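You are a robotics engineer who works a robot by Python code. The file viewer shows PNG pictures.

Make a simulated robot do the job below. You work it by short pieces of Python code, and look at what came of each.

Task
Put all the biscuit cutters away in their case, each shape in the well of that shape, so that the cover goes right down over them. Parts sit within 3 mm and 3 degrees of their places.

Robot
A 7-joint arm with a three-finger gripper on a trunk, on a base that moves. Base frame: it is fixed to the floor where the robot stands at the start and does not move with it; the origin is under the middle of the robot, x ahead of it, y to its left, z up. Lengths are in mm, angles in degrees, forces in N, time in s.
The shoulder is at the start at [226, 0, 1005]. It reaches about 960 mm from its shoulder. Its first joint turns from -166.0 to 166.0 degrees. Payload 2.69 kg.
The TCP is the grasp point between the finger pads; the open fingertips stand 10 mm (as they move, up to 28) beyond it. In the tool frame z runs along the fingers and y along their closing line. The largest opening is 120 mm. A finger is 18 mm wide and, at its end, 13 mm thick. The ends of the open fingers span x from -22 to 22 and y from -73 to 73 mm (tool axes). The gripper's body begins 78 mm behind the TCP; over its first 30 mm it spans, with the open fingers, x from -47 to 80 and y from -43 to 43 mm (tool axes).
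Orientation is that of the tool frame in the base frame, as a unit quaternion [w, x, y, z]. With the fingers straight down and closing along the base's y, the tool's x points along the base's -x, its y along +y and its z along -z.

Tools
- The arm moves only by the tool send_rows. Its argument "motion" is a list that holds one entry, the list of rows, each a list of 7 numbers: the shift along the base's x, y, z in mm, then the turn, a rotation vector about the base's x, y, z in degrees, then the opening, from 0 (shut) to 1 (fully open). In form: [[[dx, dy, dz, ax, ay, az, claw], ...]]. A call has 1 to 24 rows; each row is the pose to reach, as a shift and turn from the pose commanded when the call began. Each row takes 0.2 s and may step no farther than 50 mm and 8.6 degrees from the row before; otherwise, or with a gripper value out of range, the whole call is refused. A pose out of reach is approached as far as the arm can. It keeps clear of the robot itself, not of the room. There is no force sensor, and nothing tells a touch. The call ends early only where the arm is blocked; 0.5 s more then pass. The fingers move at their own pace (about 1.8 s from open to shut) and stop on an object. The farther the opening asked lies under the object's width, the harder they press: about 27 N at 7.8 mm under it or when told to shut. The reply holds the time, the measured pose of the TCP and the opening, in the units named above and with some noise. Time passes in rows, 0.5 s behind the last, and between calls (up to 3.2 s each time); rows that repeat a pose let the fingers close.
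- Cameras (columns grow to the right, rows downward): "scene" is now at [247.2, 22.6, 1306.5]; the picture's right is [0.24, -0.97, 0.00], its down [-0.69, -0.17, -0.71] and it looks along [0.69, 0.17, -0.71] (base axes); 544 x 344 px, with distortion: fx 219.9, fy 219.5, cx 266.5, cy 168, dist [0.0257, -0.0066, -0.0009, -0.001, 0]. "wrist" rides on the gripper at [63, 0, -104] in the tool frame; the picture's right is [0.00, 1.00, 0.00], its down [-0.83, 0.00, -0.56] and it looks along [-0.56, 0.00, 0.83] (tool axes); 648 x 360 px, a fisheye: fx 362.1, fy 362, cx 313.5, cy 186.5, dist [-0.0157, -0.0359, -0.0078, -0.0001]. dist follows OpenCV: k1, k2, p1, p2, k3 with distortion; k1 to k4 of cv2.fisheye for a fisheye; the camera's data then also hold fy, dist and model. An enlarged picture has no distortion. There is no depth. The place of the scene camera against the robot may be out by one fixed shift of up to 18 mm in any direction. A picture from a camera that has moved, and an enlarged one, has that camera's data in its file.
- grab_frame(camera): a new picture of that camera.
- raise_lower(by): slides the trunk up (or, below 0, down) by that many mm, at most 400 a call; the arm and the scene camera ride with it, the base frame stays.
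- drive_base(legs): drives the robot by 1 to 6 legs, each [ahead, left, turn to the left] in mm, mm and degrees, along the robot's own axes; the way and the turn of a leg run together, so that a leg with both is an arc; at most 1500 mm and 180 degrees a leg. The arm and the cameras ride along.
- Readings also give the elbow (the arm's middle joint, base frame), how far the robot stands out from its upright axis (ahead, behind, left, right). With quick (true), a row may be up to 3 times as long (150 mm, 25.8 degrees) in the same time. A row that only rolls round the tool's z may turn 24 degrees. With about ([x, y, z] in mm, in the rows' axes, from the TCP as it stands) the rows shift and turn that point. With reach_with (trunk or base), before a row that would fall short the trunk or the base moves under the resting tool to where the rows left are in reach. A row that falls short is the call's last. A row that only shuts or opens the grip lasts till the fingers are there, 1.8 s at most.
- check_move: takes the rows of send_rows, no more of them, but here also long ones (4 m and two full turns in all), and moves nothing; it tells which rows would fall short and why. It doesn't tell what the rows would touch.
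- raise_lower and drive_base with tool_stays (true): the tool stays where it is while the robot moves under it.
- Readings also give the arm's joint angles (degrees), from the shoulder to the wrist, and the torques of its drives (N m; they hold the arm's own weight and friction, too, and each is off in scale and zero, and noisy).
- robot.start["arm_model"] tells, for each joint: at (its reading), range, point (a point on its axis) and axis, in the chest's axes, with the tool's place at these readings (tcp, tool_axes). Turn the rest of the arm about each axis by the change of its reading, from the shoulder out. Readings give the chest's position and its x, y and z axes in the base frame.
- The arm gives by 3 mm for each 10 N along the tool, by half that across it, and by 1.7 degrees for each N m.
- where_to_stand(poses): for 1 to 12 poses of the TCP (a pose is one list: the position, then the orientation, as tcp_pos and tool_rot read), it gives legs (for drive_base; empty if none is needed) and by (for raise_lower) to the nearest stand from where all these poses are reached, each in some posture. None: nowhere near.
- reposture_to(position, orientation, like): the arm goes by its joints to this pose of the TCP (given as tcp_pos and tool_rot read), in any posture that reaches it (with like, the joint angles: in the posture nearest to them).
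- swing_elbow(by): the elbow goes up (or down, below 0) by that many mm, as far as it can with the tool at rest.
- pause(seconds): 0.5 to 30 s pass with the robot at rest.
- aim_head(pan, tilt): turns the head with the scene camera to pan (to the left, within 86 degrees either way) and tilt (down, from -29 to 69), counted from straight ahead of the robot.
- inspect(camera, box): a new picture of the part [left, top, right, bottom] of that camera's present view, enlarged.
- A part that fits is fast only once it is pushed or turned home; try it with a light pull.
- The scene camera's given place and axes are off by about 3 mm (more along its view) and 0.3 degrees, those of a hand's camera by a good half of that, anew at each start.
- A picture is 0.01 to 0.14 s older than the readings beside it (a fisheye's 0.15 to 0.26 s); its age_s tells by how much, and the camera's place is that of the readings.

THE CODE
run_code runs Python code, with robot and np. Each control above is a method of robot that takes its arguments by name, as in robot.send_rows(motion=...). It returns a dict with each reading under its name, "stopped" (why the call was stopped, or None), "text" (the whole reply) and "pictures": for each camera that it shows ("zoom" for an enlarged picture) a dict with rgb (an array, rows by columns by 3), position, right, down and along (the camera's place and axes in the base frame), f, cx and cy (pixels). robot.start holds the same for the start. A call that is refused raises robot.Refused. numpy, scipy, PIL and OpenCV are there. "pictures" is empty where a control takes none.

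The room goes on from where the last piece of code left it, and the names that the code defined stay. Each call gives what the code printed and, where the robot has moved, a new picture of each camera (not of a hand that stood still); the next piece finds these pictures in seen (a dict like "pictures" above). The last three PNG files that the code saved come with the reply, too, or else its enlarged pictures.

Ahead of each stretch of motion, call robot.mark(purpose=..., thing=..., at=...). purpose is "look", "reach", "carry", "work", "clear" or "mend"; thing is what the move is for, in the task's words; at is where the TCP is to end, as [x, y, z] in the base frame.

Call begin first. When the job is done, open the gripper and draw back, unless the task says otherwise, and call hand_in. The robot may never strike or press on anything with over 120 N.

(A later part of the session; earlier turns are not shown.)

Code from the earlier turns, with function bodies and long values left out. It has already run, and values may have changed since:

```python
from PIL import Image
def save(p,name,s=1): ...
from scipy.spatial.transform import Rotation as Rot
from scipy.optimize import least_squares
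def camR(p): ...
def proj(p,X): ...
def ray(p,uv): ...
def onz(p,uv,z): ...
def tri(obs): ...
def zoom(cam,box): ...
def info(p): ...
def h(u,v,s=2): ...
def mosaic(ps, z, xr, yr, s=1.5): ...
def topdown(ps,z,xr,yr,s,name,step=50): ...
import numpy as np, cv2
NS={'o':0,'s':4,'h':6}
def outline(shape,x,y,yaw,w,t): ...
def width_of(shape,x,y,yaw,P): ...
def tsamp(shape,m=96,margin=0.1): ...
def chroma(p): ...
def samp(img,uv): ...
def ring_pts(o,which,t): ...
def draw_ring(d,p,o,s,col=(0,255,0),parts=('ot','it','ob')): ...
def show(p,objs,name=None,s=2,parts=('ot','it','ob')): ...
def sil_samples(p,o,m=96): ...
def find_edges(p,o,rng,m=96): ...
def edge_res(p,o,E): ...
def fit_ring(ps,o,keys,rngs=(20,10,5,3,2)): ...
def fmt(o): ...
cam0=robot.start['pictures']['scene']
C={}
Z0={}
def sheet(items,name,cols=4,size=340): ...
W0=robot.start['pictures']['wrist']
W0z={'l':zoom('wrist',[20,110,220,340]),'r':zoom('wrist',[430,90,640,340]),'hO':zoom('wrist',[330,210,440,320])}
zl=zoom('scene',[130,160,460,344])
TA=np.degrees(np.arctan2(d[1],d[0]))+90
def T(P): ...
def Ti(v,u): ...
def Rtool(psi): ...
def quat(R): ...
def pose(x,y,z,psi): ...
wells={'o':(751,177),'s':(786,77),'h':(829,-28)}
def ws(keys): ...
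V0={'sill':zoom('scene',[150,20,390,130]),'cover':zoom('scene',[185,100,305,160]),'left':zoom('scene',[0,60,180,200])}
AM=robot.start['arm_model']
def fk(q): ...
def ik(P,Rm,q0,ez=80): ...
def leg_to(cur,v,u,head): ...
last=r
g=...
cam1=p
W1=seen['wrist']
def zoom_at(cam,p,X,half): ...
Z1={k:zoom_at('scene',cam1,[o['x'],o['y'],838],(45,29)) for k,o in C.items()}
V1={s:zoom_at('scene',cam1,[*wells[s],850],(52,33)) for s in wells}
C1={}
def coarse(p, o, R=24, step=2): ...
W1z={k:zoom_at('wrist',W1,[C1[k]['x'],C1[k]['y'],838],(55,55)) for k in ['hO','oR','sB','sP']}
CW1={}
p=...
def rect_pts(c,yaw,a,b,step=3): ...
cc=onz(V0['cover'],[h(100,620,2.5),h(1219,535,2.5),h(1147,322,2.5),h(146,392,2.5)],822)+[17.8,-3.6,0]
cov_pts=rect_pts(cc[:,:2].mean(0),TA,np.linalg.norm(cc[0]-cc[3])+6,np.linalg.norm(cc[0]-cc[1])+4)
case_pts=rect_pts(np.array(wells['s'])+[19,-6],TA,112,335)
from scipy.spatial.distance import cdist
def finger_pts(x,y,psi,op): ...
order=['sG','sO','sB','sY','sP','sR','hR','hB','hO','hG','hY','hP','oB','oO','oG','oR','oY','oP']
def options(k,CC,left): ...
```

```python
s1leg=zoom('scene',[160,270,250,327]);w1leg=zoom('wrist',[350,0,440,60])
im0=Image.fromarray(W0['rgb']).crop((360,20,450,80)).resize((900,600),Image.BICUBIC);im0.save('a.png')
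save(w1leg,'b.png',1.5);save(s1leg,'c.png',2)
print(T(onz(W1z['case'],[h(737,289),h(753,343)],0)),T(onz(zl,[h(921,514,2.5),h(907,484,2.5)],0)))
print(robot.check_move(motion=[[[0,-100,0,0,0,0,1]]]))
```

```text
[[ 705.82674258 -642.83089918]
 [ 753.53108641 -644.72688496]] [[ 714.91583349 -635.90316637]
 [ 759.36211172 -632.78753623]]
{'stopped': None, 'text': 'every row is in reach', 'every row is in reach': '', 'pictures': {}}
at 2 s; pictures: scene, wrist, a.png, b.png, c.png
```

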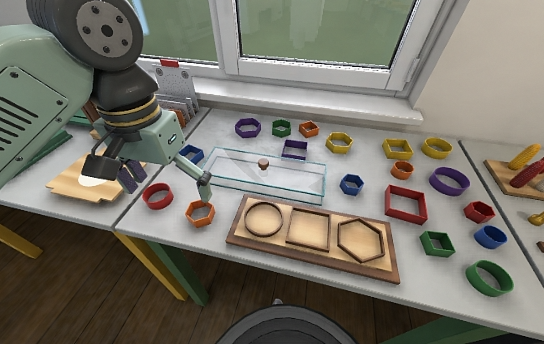

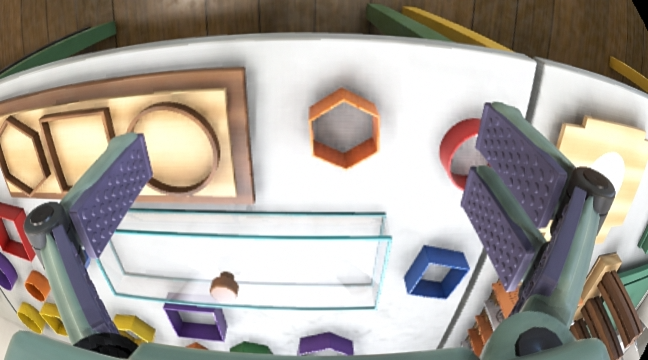

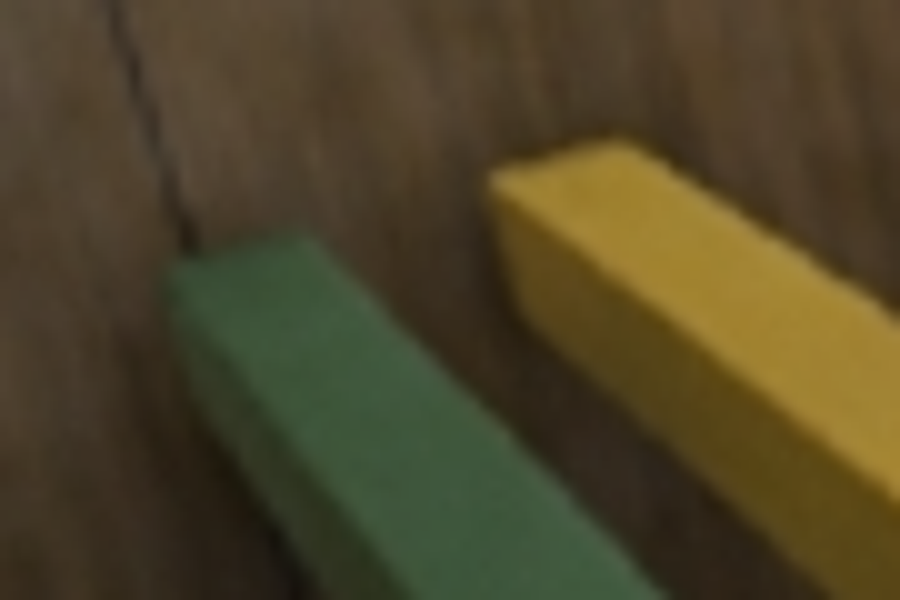

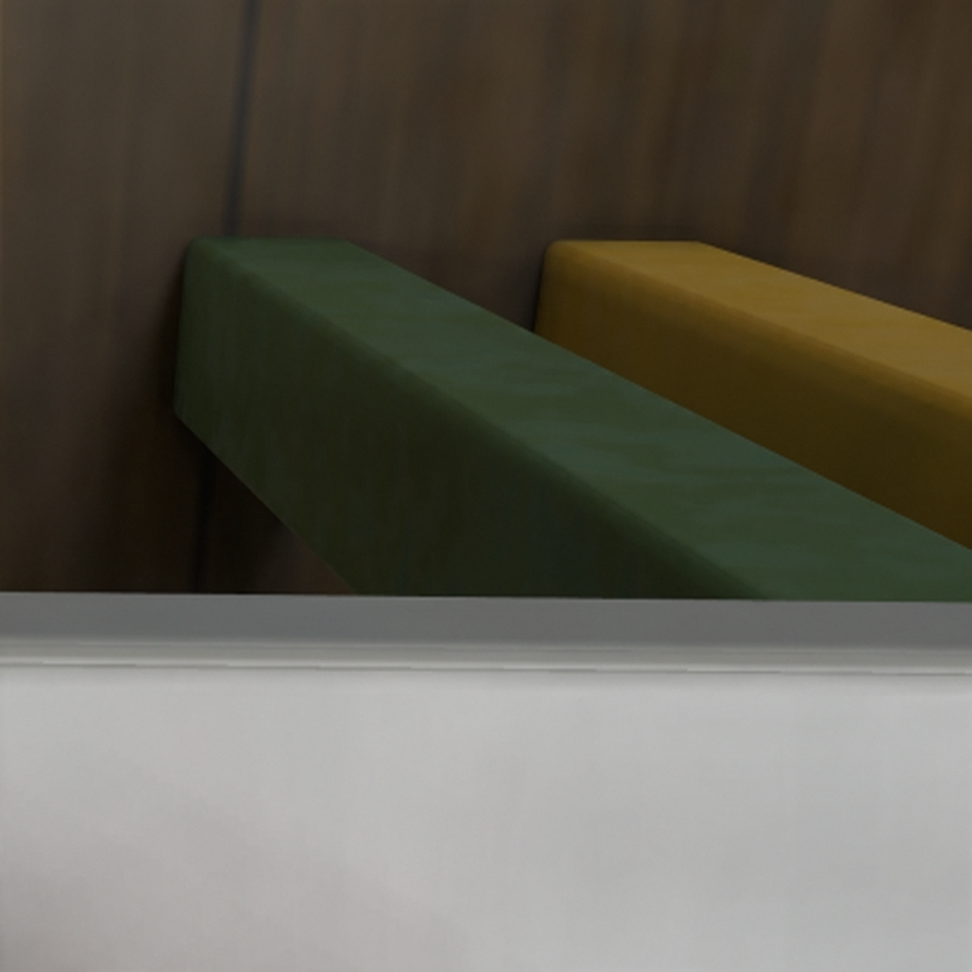

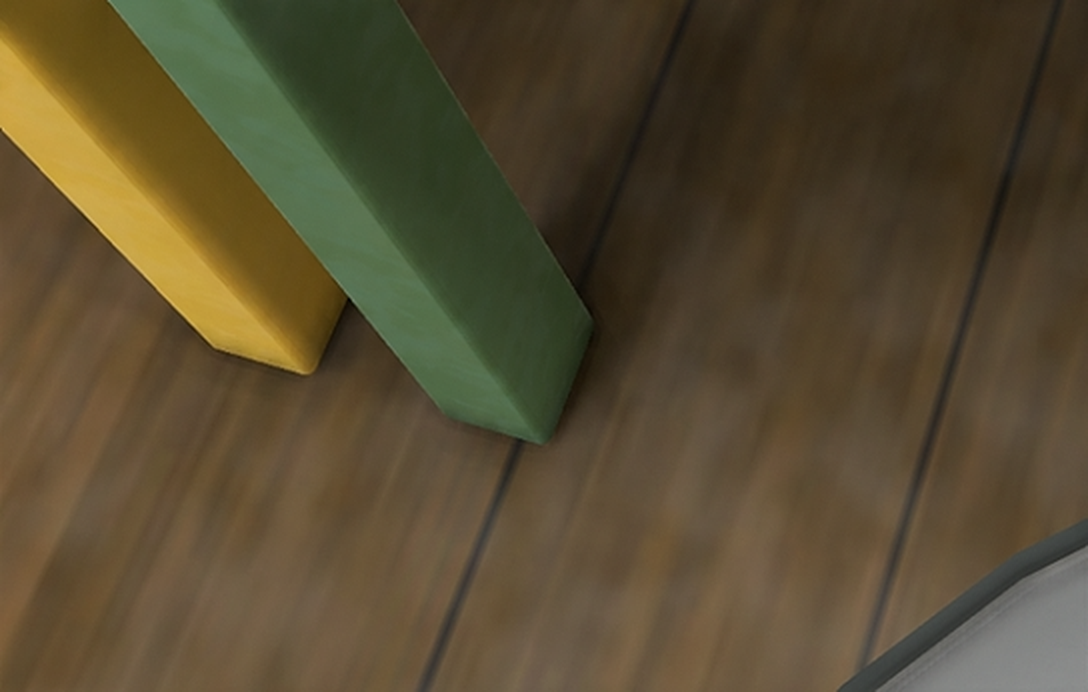

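```python
def w0(u,v): return (360+(u+.5)/10-.5,20+(v+.5)/10-.5)
print('W0',T(onz(W0,[w0(168,266),w0(305,228),w0(487,175),w0(622,135)],0)).round(1))
print('W1',T(onz(w1leg,[h(188,237,1.5),h(348,239,1.5),h(546,240,1.5),h(700,242,1.5)],0)).round(1))
print('S0',T(onz(zl,[h(328,588,2.5),h(291,591,2.5),h(245,599,2.5),h(208,602,2.5)],0)).round(1))
print('S1',T(onz(s1leg,[h(546,447),h(443,413),h(310,378),h(214,349)],0)).round(1))
```

```text
W0 [[710.7 192.4]
 [711.7 238.2]
 [711.5 300.3]
 [710.6 347.3]]
W1 [[714.  191.4]
 [714.5 240.7]
 [714.7 301.7]
 [715.2 349.2]]
S0 [[714.5 196.8]
 [716.5 246. ]
 [713.6 306.2]
 [715.6 354.7]]
S1 [[715.  191.5]
 [716.2 239.5]
 [714.8 301. ]
 [715.  346.7]]
at 2 s; pictures: none, as the robot has not moved
```

```python
def adj(p,dp,dr):
    # dp, dr in the camera's own axes
    R=camR(p);R2=Rot.from_rotvec(np.radians(dr)).as_matrix().T@R
    q=dict(p);q['position']=np.asarray(p['position'])+np.asarray(dp)@R;q['right'],q['down'],q['along']=R2;return q
obs=[]
for k in Z0: obs.append((k,'S',0,Z0[k],find_edges(Z0[k],C[k],2)))
for k in Z1: obs.append((k,'S',1,Z1[k],find_edges(Z1[k],C1[k],2)))
for k in W1z:
    if k in CW1: obs.append((k,'W',1,W1z[k],find_edges(W1z[k],CW1[k],3)))
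o=fit_ring([W0z['hO']],C['hO'],['x','y','yaw','w'],(30,20,10,5,3));obs.append(('hO','W',0,W0z['hO'],find_edges(W0z['hO'],o,4)))
o=fit_ring([W0z['r']],C['sB'],['x','y','yaw','w'],(10,5,3,2));obs.append(('sB','W',0,W0z['r'],find_edges(W0z['r'],o,2)));print(fmt(o))
keys=list(C1)
def unpack(x):
    g=dict(sp=x[0:3],sr=x[3:6],wp=x[6:9],wr=x[9:12],b=x[12:15],z0=x[15],h=x[16],t=x[17])
    O={k:dict(shape=k[0],x=x[18+4*i],y=x[19+4*i],yaw=x[20+4*i],w=x[21+4*i],z0=x[15],h=x[16],t=x[17]) for i,k in enumerate(keys)}
    return g,O
x0=np.r_[np.zeros(15),806,30,1.8,np.ravel([[C1[k]['x']+15,C1[k]['y'],C1[k]['yaw'],C1[k]['w']*1.05] for k in keys])]
def f(x):
    g,O=unpack(x);r=[]
    for k,cm,st,p,E in obs:
        q=adj(p,g['sp'],g['sr']) if cm=='S' else adj(p,g['wp'],g['wr'])
        if st==0:
            q['position']=q['position']+[g['b'][0],g['b'][1],0]; Rz=Rot.from_euler('z',g['b'][2],degrees=True)
            for a_ in('right','down','along'): q[a_]=Rz.apply(q[a_])
        r.append(edge_res(q,O[k],E)*0.25*1330/p['f'])
    r+=[g['sp']/10,g['sr']/.3,g['wp']/1.5,g['wr']/.2,g['b']/[1.5,1.5,.1],[(O[k]['yaw'])/1 for k in keys if k[0]=='o']]
    return np.concatenate(r)
sol=least_squares(f,x0,loss='soft_l1',f_scale=1.0,max_nfev=30);G,O=unpack(sol.x)
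print({k:np.round(v,2) for k,v in G.items()},'shift base',G['sp']@camR(cam1))
for k in order: print(k,fmt({a:(float(b) if a!='shape' else b) for a,b in O[k].items()}),T([O[k]['x'],O[k]['y']])[0].round(0), round(np.hypot(*(T([O[k]['x'],O[k]['y']])[0]-[479,-205]))))
print(np.median(np.abs(sol.fun))*4)
```

```text
shape=s x=812.80 y=506.09 yaw=5.07 w=58.39 t=1.70 z0=822.00 h=30.00 _rms=0.17 _n=99
{'sp': array([  0.09,   3.14, -16.05]), 'sr': array([0.27, 0.51, 0.27]), 'wp': array([0.09, 0.12, 0.1 ]), 'wr': array([-0.01,  0.05, -0.29]), 'b': array([ 0.2 ,  0.19, -0.24]), 'z0': np.float64(802.3), 'h': np.float64(31.47), 't': np.float64(2.03)} shift base [-11.11930094  -7.73977981   9.15503729]
sG shape=s x=951.17 y=-198.75 yaw=26.55 w=46.65 z0=802.30 h=31.47 t=2.03 [ 819. -523.] 465
sO shape=s x=1205.73 y=259.72 yaw=-30.20 w=54.27 z0=802.30 h=31.47 t=2.03 [1220. -184.] 741
sB shape=s x=840.80 y=524.43 yaw=4.99 w=63.36 z0=802.30 h=31.47 t=2.03 [972. 192.] 633
sY shape=s x=1270.59 y=-48.43 yaw=27.79 w=72.04 z0=802.30 h=31.47 t=2.03 [1171. -496.] 750
sP shape=s x=1060.68 y=242.46 yaw=21.64 w=80.19 z0=802.30 h=31.47 t=2.03 [1078. -149.] 601
sR shape=s x=1033.45 y=-115.05 yaw=12.82 w=89.29 z0=802.30 h=31.47 t=2.03 [ 926. -474.] 521
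hR shape=h x=1113.67 y=-280.53 yaw=-14.38 w=47.08 z0=802.30 h=31.47 t=2.03 [ 942. -657.] 647
hB shape=h x=1020.78 y=27.85 yaw=18.70 w=54.75 z0=802.30 h=31.47 t=2.03 [ 964. -336.] 503
hO shape=h x=698.99 y=326.83 yaw=-5.00 w=63.33 z0=802.30 h=31.47 t=2.03 [769.  58.] 392
hG shape=h x=1152.87 y=353.01 yaw=4.11 w=71.10 z0=802.30 h=31.47 t=2.03 [1203.  -78.] 735
hY shape=h x=1190.78 y=131.25 yaw=27.59 w=79.64 z0=802.30 h=31.47 t=2.03 [1160. -299.] 688
hP shape=h x=1082.71 y=461.49 yaw=42.34 w=88.08 z0=802.30 h=31.47 t=2.03 [1176.   48.] 741
oB shape=o x=1042.78 y=-302.29 yaw=-0.00 w=46.97 z0=802.30 h=31.47 t=2.03 [ 868. -652.] 593
oO shape=o x=1169.18 y=-83.39 yaw=-0.00 w=55.28 z0=802.30 h=31.47 t=2.03 [1064. -492.] 652
oG shape=o x=925.82 y=-296.37 yaw=-0.00 w=63.79 z0=802.30 h=31.47 t=2.03 [ 761. -605.] 489
oR shape=o x=672.89 y=466.61 yaw=-0.01 w=71.43 z0=802.30 h=31.47 t=2.03 [795. 198.] 512
oY shape=o x=1351.09 y=-160.09 yaw=-0.00 w=80.96 z0=802.30 h=31.47 t=2.03 [1207. -628.] 842
oP shape=o x=1197.20 y=-207.39 yaw=-0.01 w=89.67 z0=802.30 h=31.47 t=2.03 [1046. -618.] 702
0.45868435991644846
at 2 s; pictures: none, as the robot has not moved
```

```python
for j4 in (2,10,15,20,25,30,135,140,143,145,147):
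    q=np.array(AM['at']);q[3]=j4;pts=fk(q)[2];print(j4,round(np.linalg.norm(pts[5]-pts[1])),end='; ')
print()
CC={k:{a:(float(b) if a!='shape' else b) for a,b in O[k].items()} for k in O}
def Sc(p): return adj(p,G['sp'],G['sr'])
ZT=802.3
cc=onz(Sc(V0['cover']),[h(100,620,2.5),h(1219,535,2.5),h(1147,322,2.5),h(146,392,2.5)],ZT);print('cover',T(cc).round(1))
cov_pts=rect_pts(cc[:,:2].mean(0),TA,np.linalg.norm(cc[0]-cc[3])+6,np.linalg.norm(cc[0]-cc[1])+4)
def tri2(a_,b_,pa,pb):
    X,e=tri([(Sc(pa),h(*a_,2.5)),(Sc(pb),h(*b_,2.5))]);return np.r_[T(X)[0],X[2],e[0]].round(1)
print('sill',[tri2(a_,b_,V0['sill'],V1['sill']) for a_,b_ in [((1079,413),(1152,472)),((1073,442),(1138,500)),((1032,384),(1105,431)),((1218,482),(1302,566))]])
print('cover top',[tri2(a_,b_,V0['cover'],V1['cover']) for a_,b_ in [((109,289),(185,162)),((1161,221),(1236,331)),((1230,421),(1214,625)),((645,284),(640,303))]])
for s in wells: 
    X=onz(Sc(cam0),proj(cam0,[*wells[s],852]),836)[0];print(s,X.round(1),T(X).round(1))
order=['hR','hB','hO','hG','hY','hP','sG','sO','sB','sY','sP','sR','oB','oO','oG','oR','oY','oP']
case_pts=rect_pts(Ti(785,-230),TA,120,360)
for i,k in enumerate(order): print(k,options(k,CC,order[i:]))

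KR=46/8.2
def plan(wps,rad=35,vmax=46,acc=14,caps=(),vend=5):
    """wps: list of [x,y,z,psi]; rounded corners; caps: (distance from start or -from end, speed)."""
    Wp=np.array(wps,float);Wp[:,3]*=KR;pts=[Wp[0]]
    rads=rad if hasattr(rad,'__len__') else [rad]*(len(Wp)-2)
    for i in range(1,len(Wp)-1):
        a_,b_,c_=Wp[i-1],Wp[i],Wp[i+1];la=np.linalg.norm(a_-b_);lc=np.linalg.norm(c_-b_)
        ra,rc=(rads[i-1] if hasattr(rads[i-1],'__len__') else (rads[i-1],rads[i-1]))
        ra=min(ra,la*(0.999 if i==1 else .5));rc=min(rc,lc*(0.999 if i==len(Wp)-2 else .5))
        A=b_+(a_-b_)*ra/la;B=b_+(c_-b_)*rc/lc
        for t in np.linspace(0,1,30): pts.append((1-t)**2*A+2*t*(1-t)*b_+t*t*B)
    pts.append(Wp[-1]);pts=np.array(pts);d=np.diff(pts,axis=0)
    s=np.r_[0,np.cumsum(np.maximum(np.linalg.norm(d[:,:3],axis=1),np.abs(d[:,3]))+1e-9)];L=s[-1]
    ss=np.linspace(0,L,800);v=np.minimum(vmax,np.minimum(np.sqrt(7**2+2*acc*ss),np.sqrt(vend**2+2*acc*(L-ss))))
    for dist,vc in caps:
        e=np.maximum(0,ss-dist) if dist>0 else np.maximum(0,L+dist-ss);v=np.minimum(v,np.sqrt(vc**2+2*acc*e))
    tt=np.r_[0,np.cumsum(np.diff(ss)/((v[1:]+v[:-1])/2))];n=max(1,int(np.ceil(tt[-1])))
    sr=np.interp(np.arange(1,n+1)*tt[-1]/n,tt,ss)
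    out=np.stack([np.interp(sr,s,pts[:,j]) for j in range(4)],1);out[:,3]/=KR
    return out
def rows_of(P,ops):
    ops=np.broadcast_to(ops,len(P))
    return [[float(p[0]-CMD[0]),float(p[1]-CMD[1]),float(p[2]-CMD[2]),0.,0.,float(p[3]-CMD[3]),float(np.clip(o/120,0,1))] for p,o in zip(P,ops)]
LOG=[]
def go(P,ops,check=True):
    global CMD,last,OP
    P=np.atleast_2d(P);ops=np.broadcast_to(ops,len(P))
    for i in range(0,len(P),24):
        rows=rows_of(P[i:i+24],ops[i:i+24])
        if check:
            t=robot.check_move(motion=[rows])['text']
            if 'every row is in reach' not in t: raise RuntimeError(t)
        r=robot.send_rows(motion=[rows]);last=r;CMD=P[i:i+24][-1].copy();OP=float(ops[i:i+24][-1])
        LOG.append(dict(cmd=CMD.copy(),op=OP,r={k:v for k,v in r.items() if k!='pictures'},pics=r['pictures']))
        if r['stopped']: print(r['text']);raise RuntimeError('stopped: '+str(r['stopped']))
    print('t',r['time'],'n',len(P),'cmd',CMD.round(1),'tcp-cmd',(np.array(r['tcp_pos'])-CMD[:3]).round(1),'w',r['gripper_width'],'q',r['joint angles'],'elbow z',r['elbow'][2],'trunk',r['trunk travel left (down, up)'][1])
    return r
```

```text
2 721; 10 723; 15 723; 20 721; 25 718; 30 714; 135 341; 140 313; 143 295; 145 284; 147 272; 
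cover [[ 881.5  115.8]
 [ 880.4 -251.9]
 [1011.  -252.8]
 [1010.8  112.6]]
sill [array([1301.8, -583.4,  873.5,    1.4]), array([1298.8, -583.1,  848.9,    1.8]), array([1331.8, -547.6,  888.9,    1.9]), array([1317.5, -743.5,  794.8,    1.7])]
cover top [array([1014.2,  116.2,  841.9,    1.2]), array([1008.1, -255.8,  845.3,    1.4]), array([ 882.1, -253.8,  846.1,    1.9]), array([ 9.512e+02, -6.870e+01,  8.689e+02,  7.000e-01])]
o [772.7 177.1 836. ] [[ 785.3 -108.2]]
s [809.2  70.7 836. ] [[ 781.8 -220.7]]
h [854.4 -41.3 836. ] [[ 784.3 -341.4]]
hR ['-5:33oP', '55:2oB', '115:2oB', '175:36oB']
hB ['28:29cover', '88:57cover', '148:36cover', '208:35cover']
hO ['4:51oR', '64:58cover', '124:61case', '184:54oR']
hG ['13:15sO', '73:36sP', '133:31sP', '193:15sO']
hY ['37:55sP', '97:61sO', '157:35sO']
hP ['-8:103sP', '52:99cover', '112:95cover', '172:100sP']
sG ['6:34oG', '96:14sR', '186:23oG']
sO ['39:55sP', '129:51sP']
sB ['74:53cover', '164:20cover']
sY ['7:40oY', '97:22oO', '187:40oY']
sP ['1:41cover', '91:4cover', '181:43cover']
sR ['-8:67case', '82:38case', '172:80case']
oB ['0:53oG', '15:44oG', '30:38oG', '45:37oG', '60:41oG', '75:40oG', '90:37oG', '105:38oG', '120:45oG', '135:55oG', '150:64oG', '165:73oG', '180:66oG', '195:56oG']
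oO ['0:34oP', '15:36oP', '30:42oP', '45:52oP', '60:64oP', '75:71oP', '90:60oP', '105:50oP', '120:39oP', '135:32oP', '150:30oP', '165:34oP', '180:33oP', '195:30oP']
oG ['0:143case', '15:139case', '30:139case', '45:143case', '60:150case', '75:161case', '90:173case', '105:173case', '120:161case', '135:152case', '150:146case', '165:143case', '180:143case', '195:143case']
oR ['0:79cover', '15:67cover', '30:61cover', '45:61cover', '60:61cover', '75:66cover', '90:77cover', '105:91cover', '120:104cover', '135:104cover', '150:92cover', '165:80cover', '180:67cover', '195:58cover']
oY ['0:99oP', '15:86oP', '30:71oP', '45:59oP', '60:52oP', '75:53oP', '90:55oP', '105:52oP', '120:55oP', '135:64oP', '150:78oP', '165:92oP', '180:105oP', '195:99oP']
oP ['0:229case', '15:222case', '30:221case', '45:225case', '60:221case', '75:223case', '90:231case', '105:243case', '120:259case', '135:273case', '150:270case', '165:253case', '180:240case', '195:230case']
at 2 s; pictures: none, as the robot has not moved
```

```python
k='hR';o=CC[k]
robot.mark(purpose='reach',thing='red hexagonal biscuit cutter',at=[o['x'],o['y'],843.])
r=robot.drive_base(legs=[[61,40,0]]);print(r['text'])
W2=r['pictures'].get('wrist') or robot.grab_frame(camera='wrist')['pictures']['wrist']
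cam2=robot.grab_frame(camera='scene')['pictures']['scene'];print(info(W2),info(cam2))
Z2={j:zoom_at('scene',Sc(cam2),[CC[j]['x'],CC[j]['y'],818],(48,31)) for j in CC}
W2z={j:zoom_at('wrist',W2,[CC[j]['x'],CC[j]['y'],818],(55,55)) for j in ['hO','sB','sP','hP']}
W2z['case']=zoom('wrist',[0,20,240,200])
ca=np.array(r['chest axes']);psi0=np.degrees(np.arctan2(ca[0][1],ca[0][0]))
p0=np.array(W2['position'])-Rtool(psi0).apply([63,0,-104])+[0.4,-0.2,-0.3]
CMD=np.r_[(p0+np.array(r['tcp_pos']))/2,psi0];OP=120.;print(CMD,p0)
psi=o['yaw']+90-60-60+60  # face normal
cands=o['yaw']+90+60*np.arange(-4,4);psi=cands[np.argmin(np.abs(cands-(TA-5)))];print(psi-TA)
P=plan([CMD,[o['x']-40,o['y']+45,945,psi],[o['x'],o['y'],897,psi]],rad=[(150,40)])
print(len(P),robot.check_move(motion=[rows_of(P[:24],62)])['text'])
r=go(P,np.interp(np.arange(len(P)),[0,10],[115,o['w']+14]))
```

```text
time: 3.6
tcp_pos: [676.7, 329.8, 1022.5]
tool_rot: [0.0, -0.178, 0.984, 0.0]
gripper_width: 119.9
joint angles: [-109.5, 99.8, 51.0, 123.2, 57.9, 115.2, 155.5]
joint torques: [2.26, 14.28, -7.36, -4.91, 0.07, 0.24, -0.1]
elbow: [355.6, 321.1, 1088.6]
trunk travel left (down, up): [-582.0, 31.0]
robot x, y, heading: [350.3, -43.1, 20.7]
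stands out: [486.0, 306.0, 413.0, 306.0]
chest position: [469.6, -0.4, 1005.0]
chest axes: [[0.9363, 0.3513, -0.0004], [-0.3513, 0.9363, -0.0002], [0.0003, 0.0003, 1.0]]
head pan, tilt: [13.9, 45.1]
{'position': array([ 617. ,  308.2, 1128.1]), 'right': array([-3.558e-01,  9.346e-01,  2.000e-04]), 'down': array([0.7774, 0.2958, 0.5551]), 'along': array([ 0.5187,  0.1977, -0.8318]), 'f': 362.1, 'cx': 313.5, 'cy': 186.5, 'fy': 362.0, 'dist': array([-0.0157, -0.0359, -0.0078, -0.0001]), 'model': 'fisheye', 'age_s': 0.201, 'rgb': (360, 648, 3)} {'position': array([ 574.7,   64.7, 1306.3]), 'right': array([ 5.660e-01, -8.244e-01,  1.000e-04]), 'down': array([-0.5841, -0.4011, -0.7056]), 'along': array([ 0.5817,  0.3993, -0.7086]), 'f': 219.9, 'cx': 266.5, 'cy': 168.0, 'fy': 219.5, 'dist': array([ 0.0257, -0.0066, -0.0009, -0.001 ,  0.    ]), 'model': 'radial', 'age_s': 0.022, 'rgb': (344, 544, 3)}
[ 676.54242693  329.96556614 1023.15         20.56610382] [ 676.38485385  330.13113228 1023.8       ]
-5.133617033154962
20 every row is in reach
t 8.1 n 20 cmd [1113.7 -280.5  897.    15.6] tcp-cmd [-0.9 -0.1 -0.5] w 61.3 q [18.0, 105.5, 93.4, 63.6, 74.6, 94.1, 103.4] elbow z 1099.2 trunk 31.0
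at 8 s; pictures: scene, wrist, 118_zoom.png, 119_zoom.png, 120_zoom.png
```

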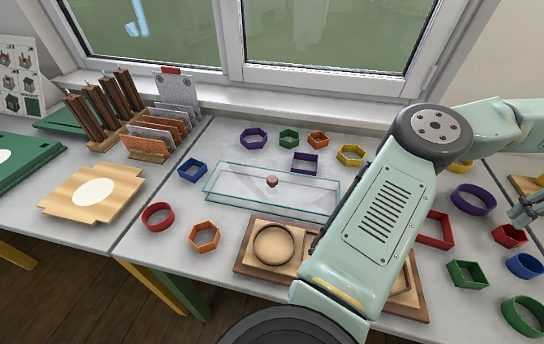

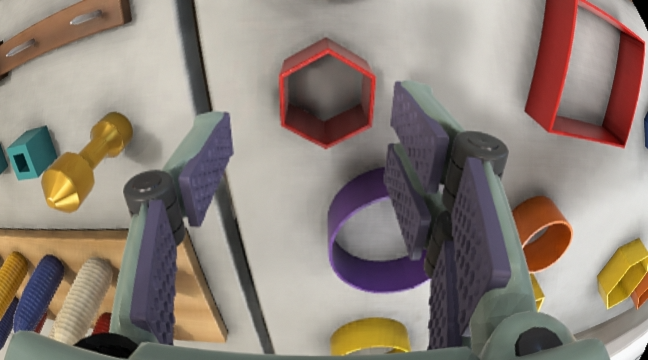

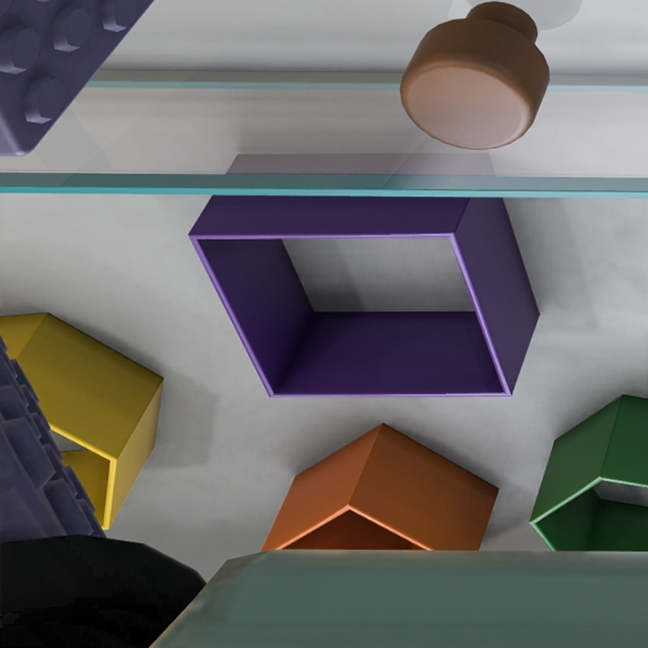

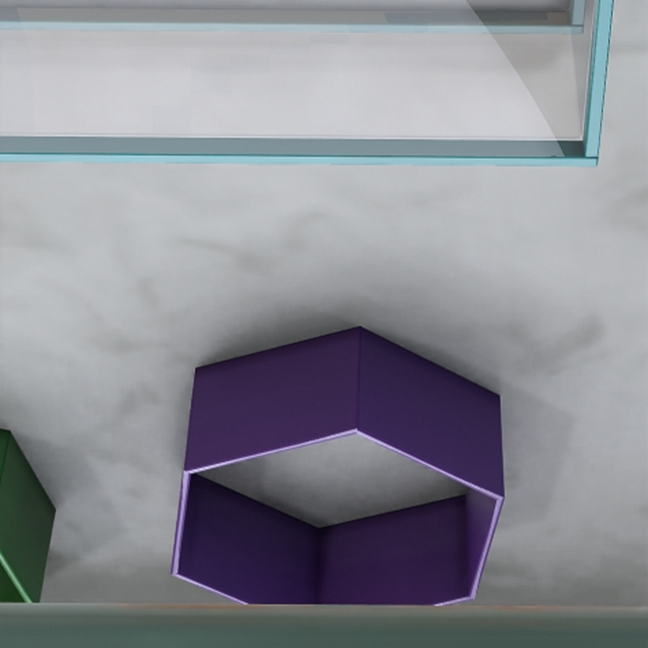

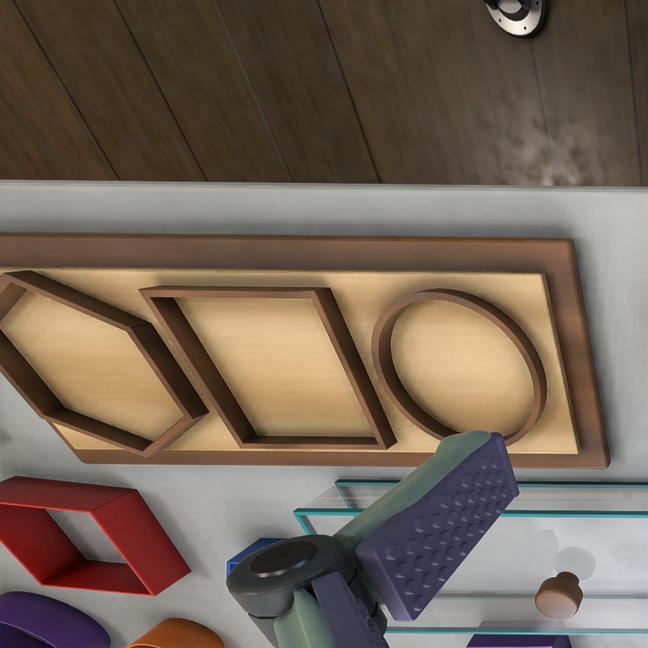

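```python
W3=last['pictures']['wrist'];print(info(W3),last['tcp_pos'],last['tool_rot'])
W3z={'hR':zoom('wrist',[262,28,392,158]),'f':zoom('wrist',[160,50,480,300]),'fl':zoom('wrist',[150,100,270,240]),'fr':zoom('wrist',[360,70,490,260]),'sR':zoom('wrist',[500,0,648,160]),'oP':zoom('wrist',[310,155,450,305])}
o=coarse(W3z['hR'],CC['hR'],R=8,step=1);o=fit_ring([W3z['hR']],o,['x','y','yaw','w'],(12,8,4,3));print(fmt(o))
o2=fit_ring([W3z['hR']],o,['x','y','yaw','w','h','t'],(4,3));print(fmt(o2))
show(W3z['hR'],[o2],'a.png',2);save(W3z['f'],'b.png',2)
```

```text
Traceback (most recent call last):
  File "code19", line 1, in <module>
    W3=last['pictures']['wrist'];print(info(W3),last['tcp_pos'],last['tool_rot'])
       ~~~~~~~~~~~~~~~~^^^^^^^^^
KeyError: 'wrist'
at 8 s; pictures: none, as the robot has not moved
```

```python
print(last['pictures'].keys())
def wrist(): return robot.grab_frame(camera='wrist')['pictures']['wrist']
def scene(): return robot.grab_frame(camera='scene')['pictures']['scene']
W3=wrist();print(info(W3),last['tcp_pos'],last['tool_rot'])
W3z={'hR':zoom('wrist',[262,28,392,158]),'f':zoom('wrist',[160,50,480,300]),'fl':zoom('wrist',[150,100,270,240]),'fr':zoom('wrist',[360,70,490,260]),'sR':zoom('wrist',[500,0,648,160]),'oP':zoom('wrist',[310,155,450,305])}
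o=coarse(W3z['hR'],CC['hR'],R=8,step=1);o=fit_ring([W3z['hR']],o,['x','y','yaw','w'],(12,8,4,3));print(fmt(o))
o2=fit_ring([W3z['hR']],o,['x','y','yaw','w','h','t'],(4,3));print(fmt(o2))
show(W3z['hR'],[o2],'a.png',2);save(W3z['f'],'b.png',2)
```

```text
dict_keys([])
{'position': array([1053.3, -298.8, 1001. ]), 'right': array([-0.2711,  0.9625,  0.0044]), 'down': array([0.802 , 0.2234, 0.5541]), 'along': array([ 0.5324,  0.1538, -0.8324]), 'f': 362.1, 'cx': 313.5, 'cy': 186.5, 'fy': 362.0, 'dist': array([-0.0157, -0.0359, -0.0078, -0.0001]), 'model': 'fisheye', 'age_s': 0.2, 'rgb': (360, 648, 3)} [1112.8, -280.6, 896.5] [-0.002, -0.134, 0.991, 0.002]
shape=h x=1110.43 y=-274.84 yaw=-14.60 w=46.35 z0=802.30 h=31.47 t=2.03 _rms=0.24 _n=157
shape=h x=1110.46 y=-274.83 yaw=-14.61 w=46.39 z0=802.30 h=31.35 t=2.06 _rms=0.25 _n=157
at 8 s; pictures: a.png, b.png
```

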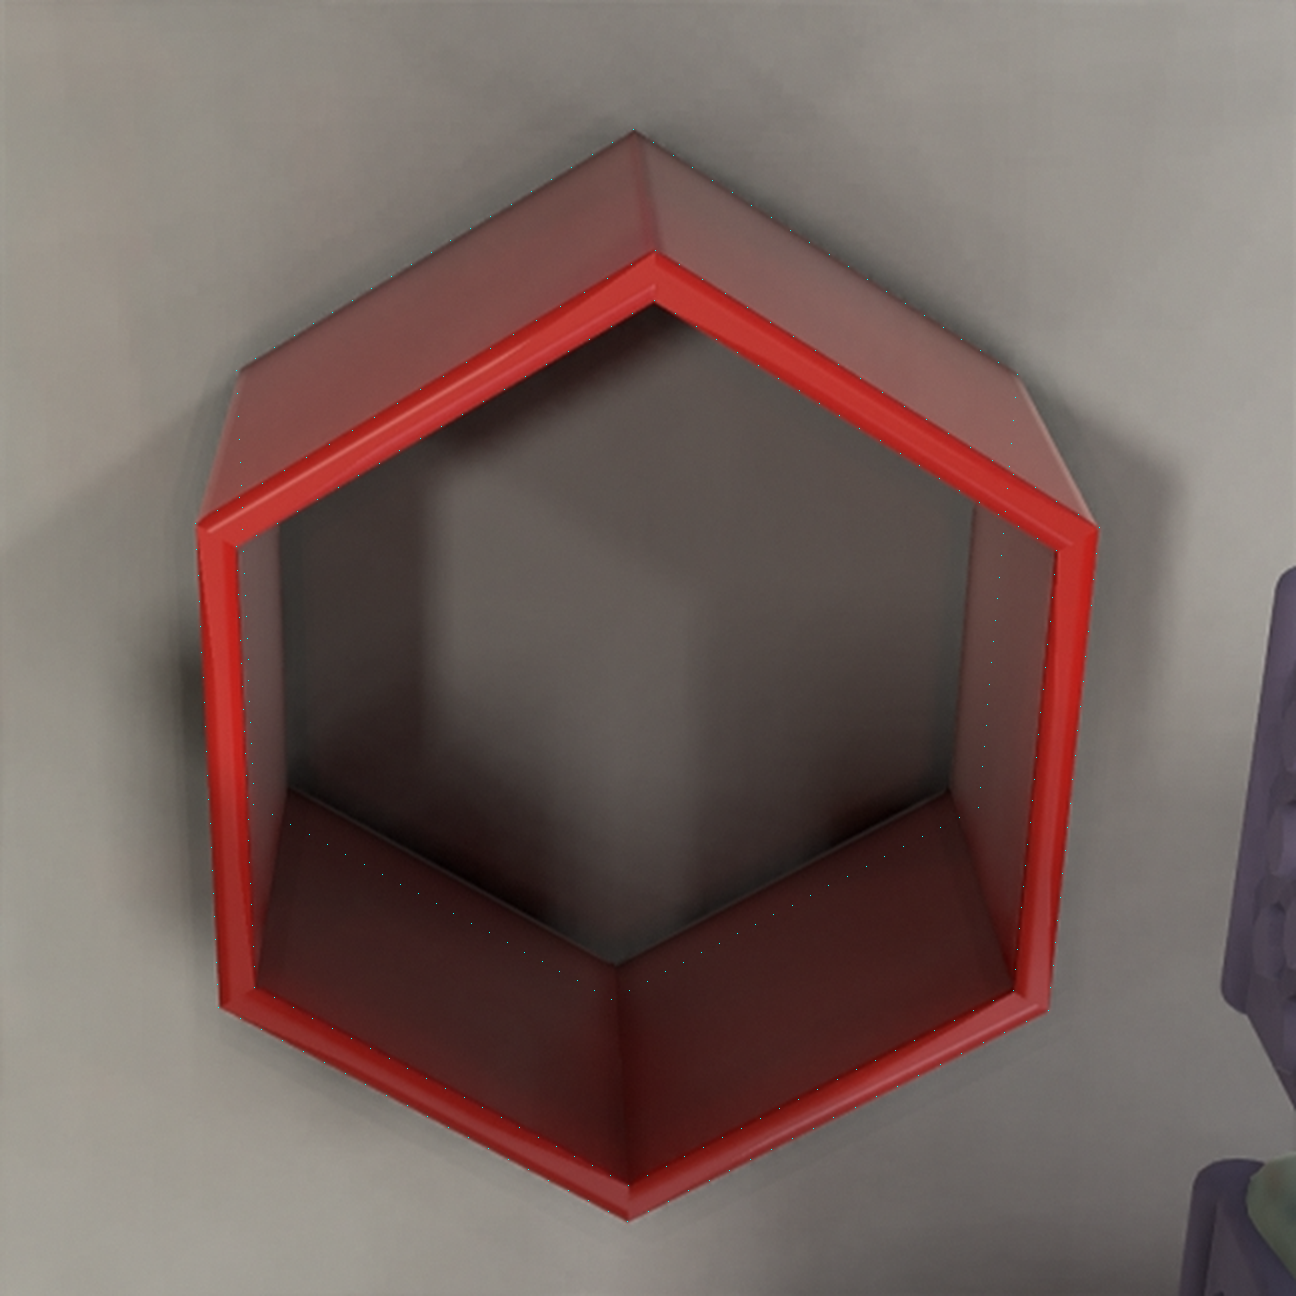

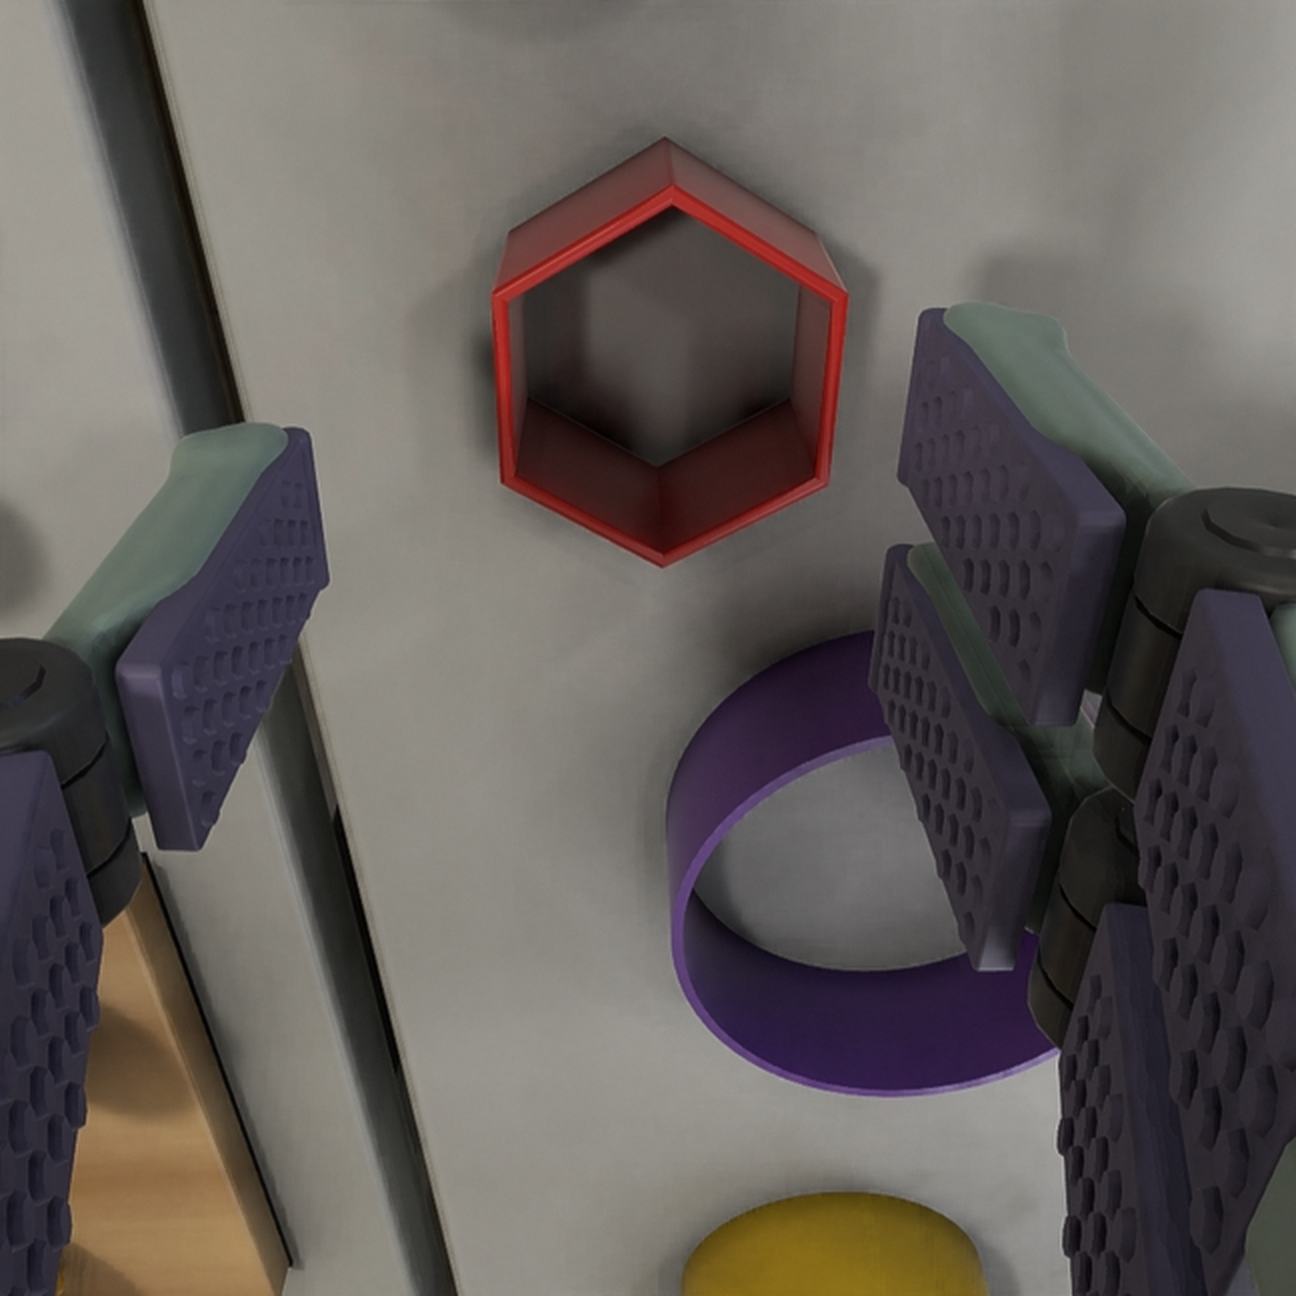

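```python
def q2R(q): return Rot.from_quat([q[1],q[2],q[3],q[0]])
for W,pos,q in [(W0,[436.0,234.4,1023.2],[0,0,1,0]),(W1,[634.7,272.3,1022.4],[0,-.178,.984,0]),(W2,[676.7,329.8,1022.5],[0,-.178,.984,0]),(W3,last['tcp_pos'],last['tool_rot'])]:
    Rt=q2R(q).as_matrix();print(((W['position']-pos)@Rt).round(1),(camR(W)@Rt).round(4).tolist())
th=np.arctan2(.5564,.8309)
def toolcam(p):
    q=dict(p);q['position']=np.array([63.,0,-104]);q['right']=np.array([0,1.,0]);q['down']=np.array([-np.cos(th),0,-np.sin(th)]);q['along']=np.array([-np.sin(th),0,np.cos(th)]);return q
def ony(p,uv,y):
    d=ray(p,uv);return p['position']+d*((y-p['position'][1])/d[:,1])[:,None]
tc=toolcam(W3z['f'])
print(ony(tc,[h(308,433),h(329,582),h(160,676),h(203,845)],-30.65).round(1))
print(ony(tc,[h(921,315),h(897,478),h(886,552),h(868,686),h(1082,525),h(1035,720)],30.65).round(1))
print('open',ony(toolcam(W0z['l']),[h(733,157,1.5),h(770,280,1.5)],-60).round(1),ony(toolcam(W0z['r']),[h(140,177,1.5),h(107,275,1.5),h(92,320,1.5),h(68,397,1.5)],60).round(1))
```

```text
[  63.4    0.2 -104.2] [[0.0052, 1.0, 0.001], [-0.8309, 0.0048, -0.5564], [-0.5564, 0.002, 0.8309]]
[  63.5   -1.4 -105.3] [[0.0052, 1.0, -0.0005], [-0.8308, 0.0041, -0.5565], [-0.5565, 0.0033, 0.8308]]
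[  63.5    0.7 -105.6] [[0.0058, 1.0, -0.0002], [-0.8318, 0.0047, -0.5551], [-0.5551, 0.0035, 0.8318]]
[  62.6   -1.3 -104.3] [[0.0058, 0.9999, 0.0001], [-0.8306, 0.0049, -0.5569], [-0.557, 0.0031, 0.8305]]
[[ 14.3 -30.6  16.3]
 [ -2.5 -30.6  16.3]
 [ 16.5 -30.6 -31.7]
 [  1.3 -30.6 -31.2]]
[[ 23.4  30.6  24.8]
 [  5.2  30.6  26. ]
 [ -4.2  30.6  26.6]
 [-22.6  30.6  26.8]
 [ 25.6  30.6 -27.5]
 [  9.5  30.6 -26.8]]
open [[ 13.4 -60.    3.1]
 [ -4.1 -60.    2.8]] [[ 24.2  60.    5.6]
 [  6.3  60.    6.6]
 [ -3.1  60.    7.1]
 [-21.   60.    7.4]]
at 8 s; pictures: none, as the robot has not moved
```

```python
def ext(w): return 28-18*((w-35)/85)**2
def near_psi(o,target):
    if o['shape']=='o': return target
    st=360/NS[o['shape']];c=o['yaw']+90+st*np.arange(-8,9);return float(c[np.argmin(np.abs(c-target))])
CC['hR']=o
psi=near_psi(o,CMD[3])-0.15
tgt=np.array([o['x'],o['y'],0])+Rtool(psi).apply([0,1.4,0])+[0.5,0,0];tgt[2]=ZT+16+ext(o['w'])
P=plan([CMD,[tgt[0],tgt[1],878,psi],[*tgt,psi]],rad=12,vmax=22)
r=go(np.r_[P,P[-1:]],np.r_[[OP]*len(P),o['w']-6])
W4=wrist();print(info(W4),r['tcp_pos'],r['tool_rot'],r['joint torques'])
W4z=zoom('wrist',[215,50,415,250]);save(W4z,'a.png',2)
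```

```text
t 9.9 n 5 cmd [1110.6 -273.5  846.    15.3] tcp-cmd [ 0.2 -0.5  0.2] w 40.3 q [15.7, 102.0, 95.2, 68.4, 76.8, 89.8, 102.1] elbow z 1075.6 trunk 31.0
{'position': array([1049.8, -290.4,  952.5]), 'right': array([-0.2633,  0.9648,  0.0026]), 'down': array([0.8021, 0.2174, 0.5561]), 'along': array([ 0.5359,  0.1486, -0.8311]), 'f': 362.1, 'cx': 313.5, 'cy': 186.5, 'fy': 362.0, 'dist': array([-0.0157, -0.0359, -0.0078, -0.0001]), 'model': 'fisheye', 'age_s': 0.209, 'rgb': (360, 648, 3)} [1110.8, -274.0, 846.2] [-0.001, -0.13, 0.992, 0.002] [2.86, 23.96, -9.62, -3.46, -0.06, 0.28, -0.1]
at 10 s; pictures: scene, wrist, a.png
```

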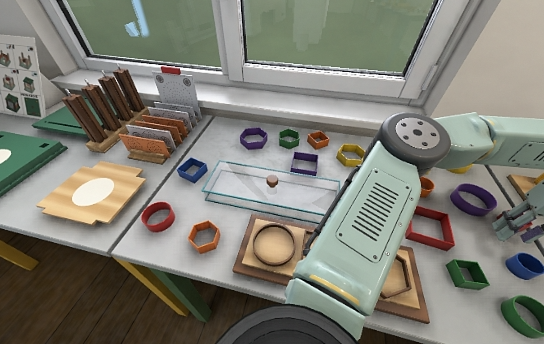

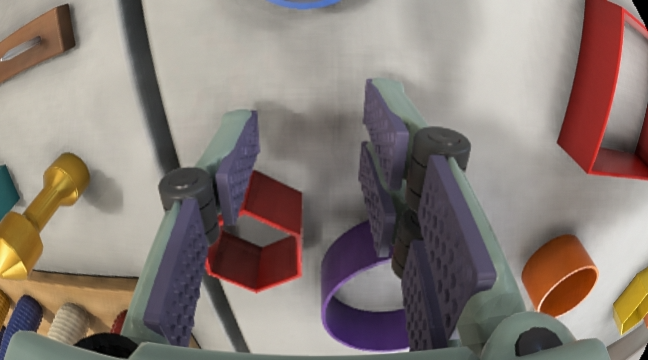

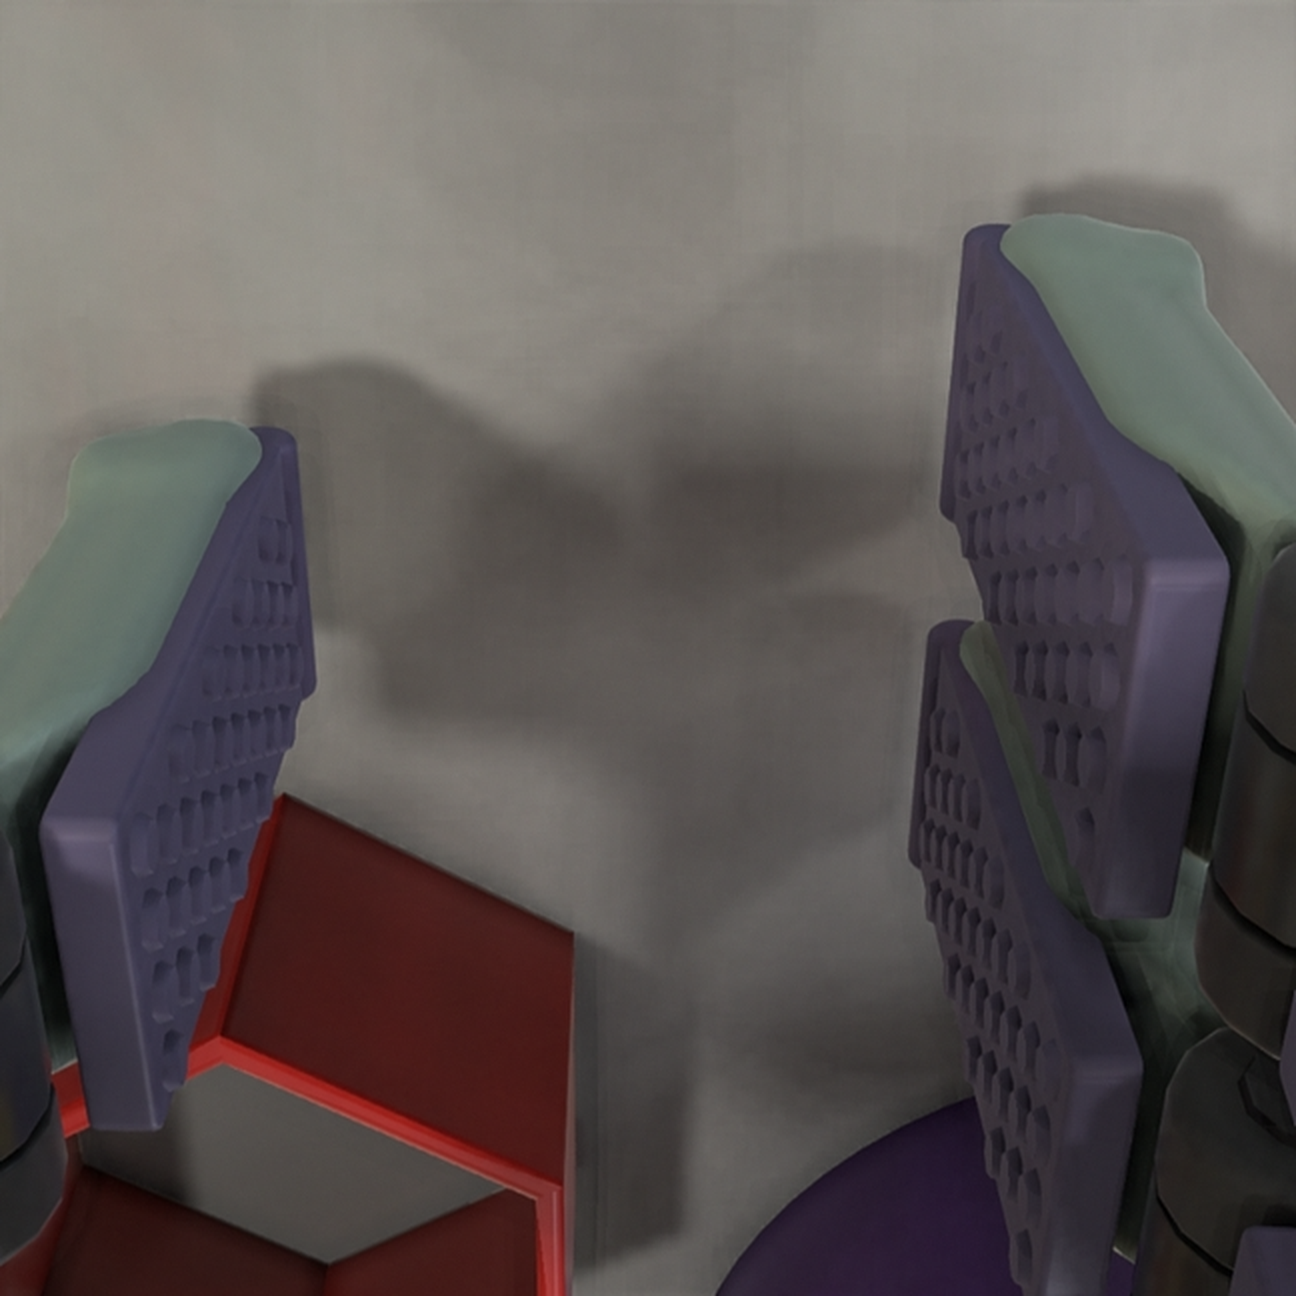

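```python
W4z={'hR':zoom('wrist',[190,160,330,300]),'oP':zoom('wrist',[310,210,450,355]),'sR':zoom('wrist',[520,0,648,190]),'oO':zoom('wrist',[505,220,615,330]),'f':W4z}
X=onz(W4,[(256,262)],834)[0];print(X)
o=dict(CC['hR'],x=float(X[0]),y=float(X[1]))
best=None
o=coarse(W4z['hR'],o,R=10,step=1);o=fit_ring([W4z['hR']],o,['x','y','yaw','w'],(20,12,8,4,3));print(fmt(o))
o=fit_ring([W4z['hR']],o,['x','y','yaw','w','h'],(8,4,3));print(fmt(o));hRn=o
items=[('hR',W4z['hR'],o)]
for j in ['oP','sR']:
    for nm,Wz in(('W3',W3z),('W4',W4z)):
        q=coarse(Wz[j],CC[j],R=10,step=1);q=fit_ring([Wz[j]],q,['x','y','yaw','w'],(12,8,4,3));print(j,nm,fmt(q));items.append((j+nm,Wz[j],q))
sheet(items,'a.png',cols=3,size=450)
S4=zoom('scene',[470,170,544,290]);save(S4,'b.png',2.5)
```

```text
[1174.54432482 -284.07309635  834.        ]
shape=h x=1171.39 y=-286.95 yaw=-15.88 w=47.39 z0=802.30 h=31.47 t=2.03 _rms=2.10 _n=93
shape=h x=1170.92 y=-287.03 yaw=-14.99 w=46.97 z0=802.30 h=32.24 t=2.03 _rms=0.41 _n=91
oP W3 shape=o x=1193.56 y=-202.10 yaw=-0.01 w=89.27 z0=802.30 h=31.47 t=2.03 _rms=0.67 _n=90
oP W4 shape=o x=1194.91 y=-200.20 yaw=-0.01 w=88.89 z0=802.30 h=31.47 t=2.03 _rms=1.46 _n=69
sR W3 shape=s x=1032.25 y=-109.65 yaw=12.46 w=88.88 z0=802.30 h=31.47 t=2.03 _rms=0.22 _n=157
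sR W4 shape=s x=1029.55 y=-107.11 yaw=13.02 w=90.21 z0=802.30 h=31.47 t=2.03 _rms=0.66 _n=147
at 10 s; pictures: a.png, b.png
```

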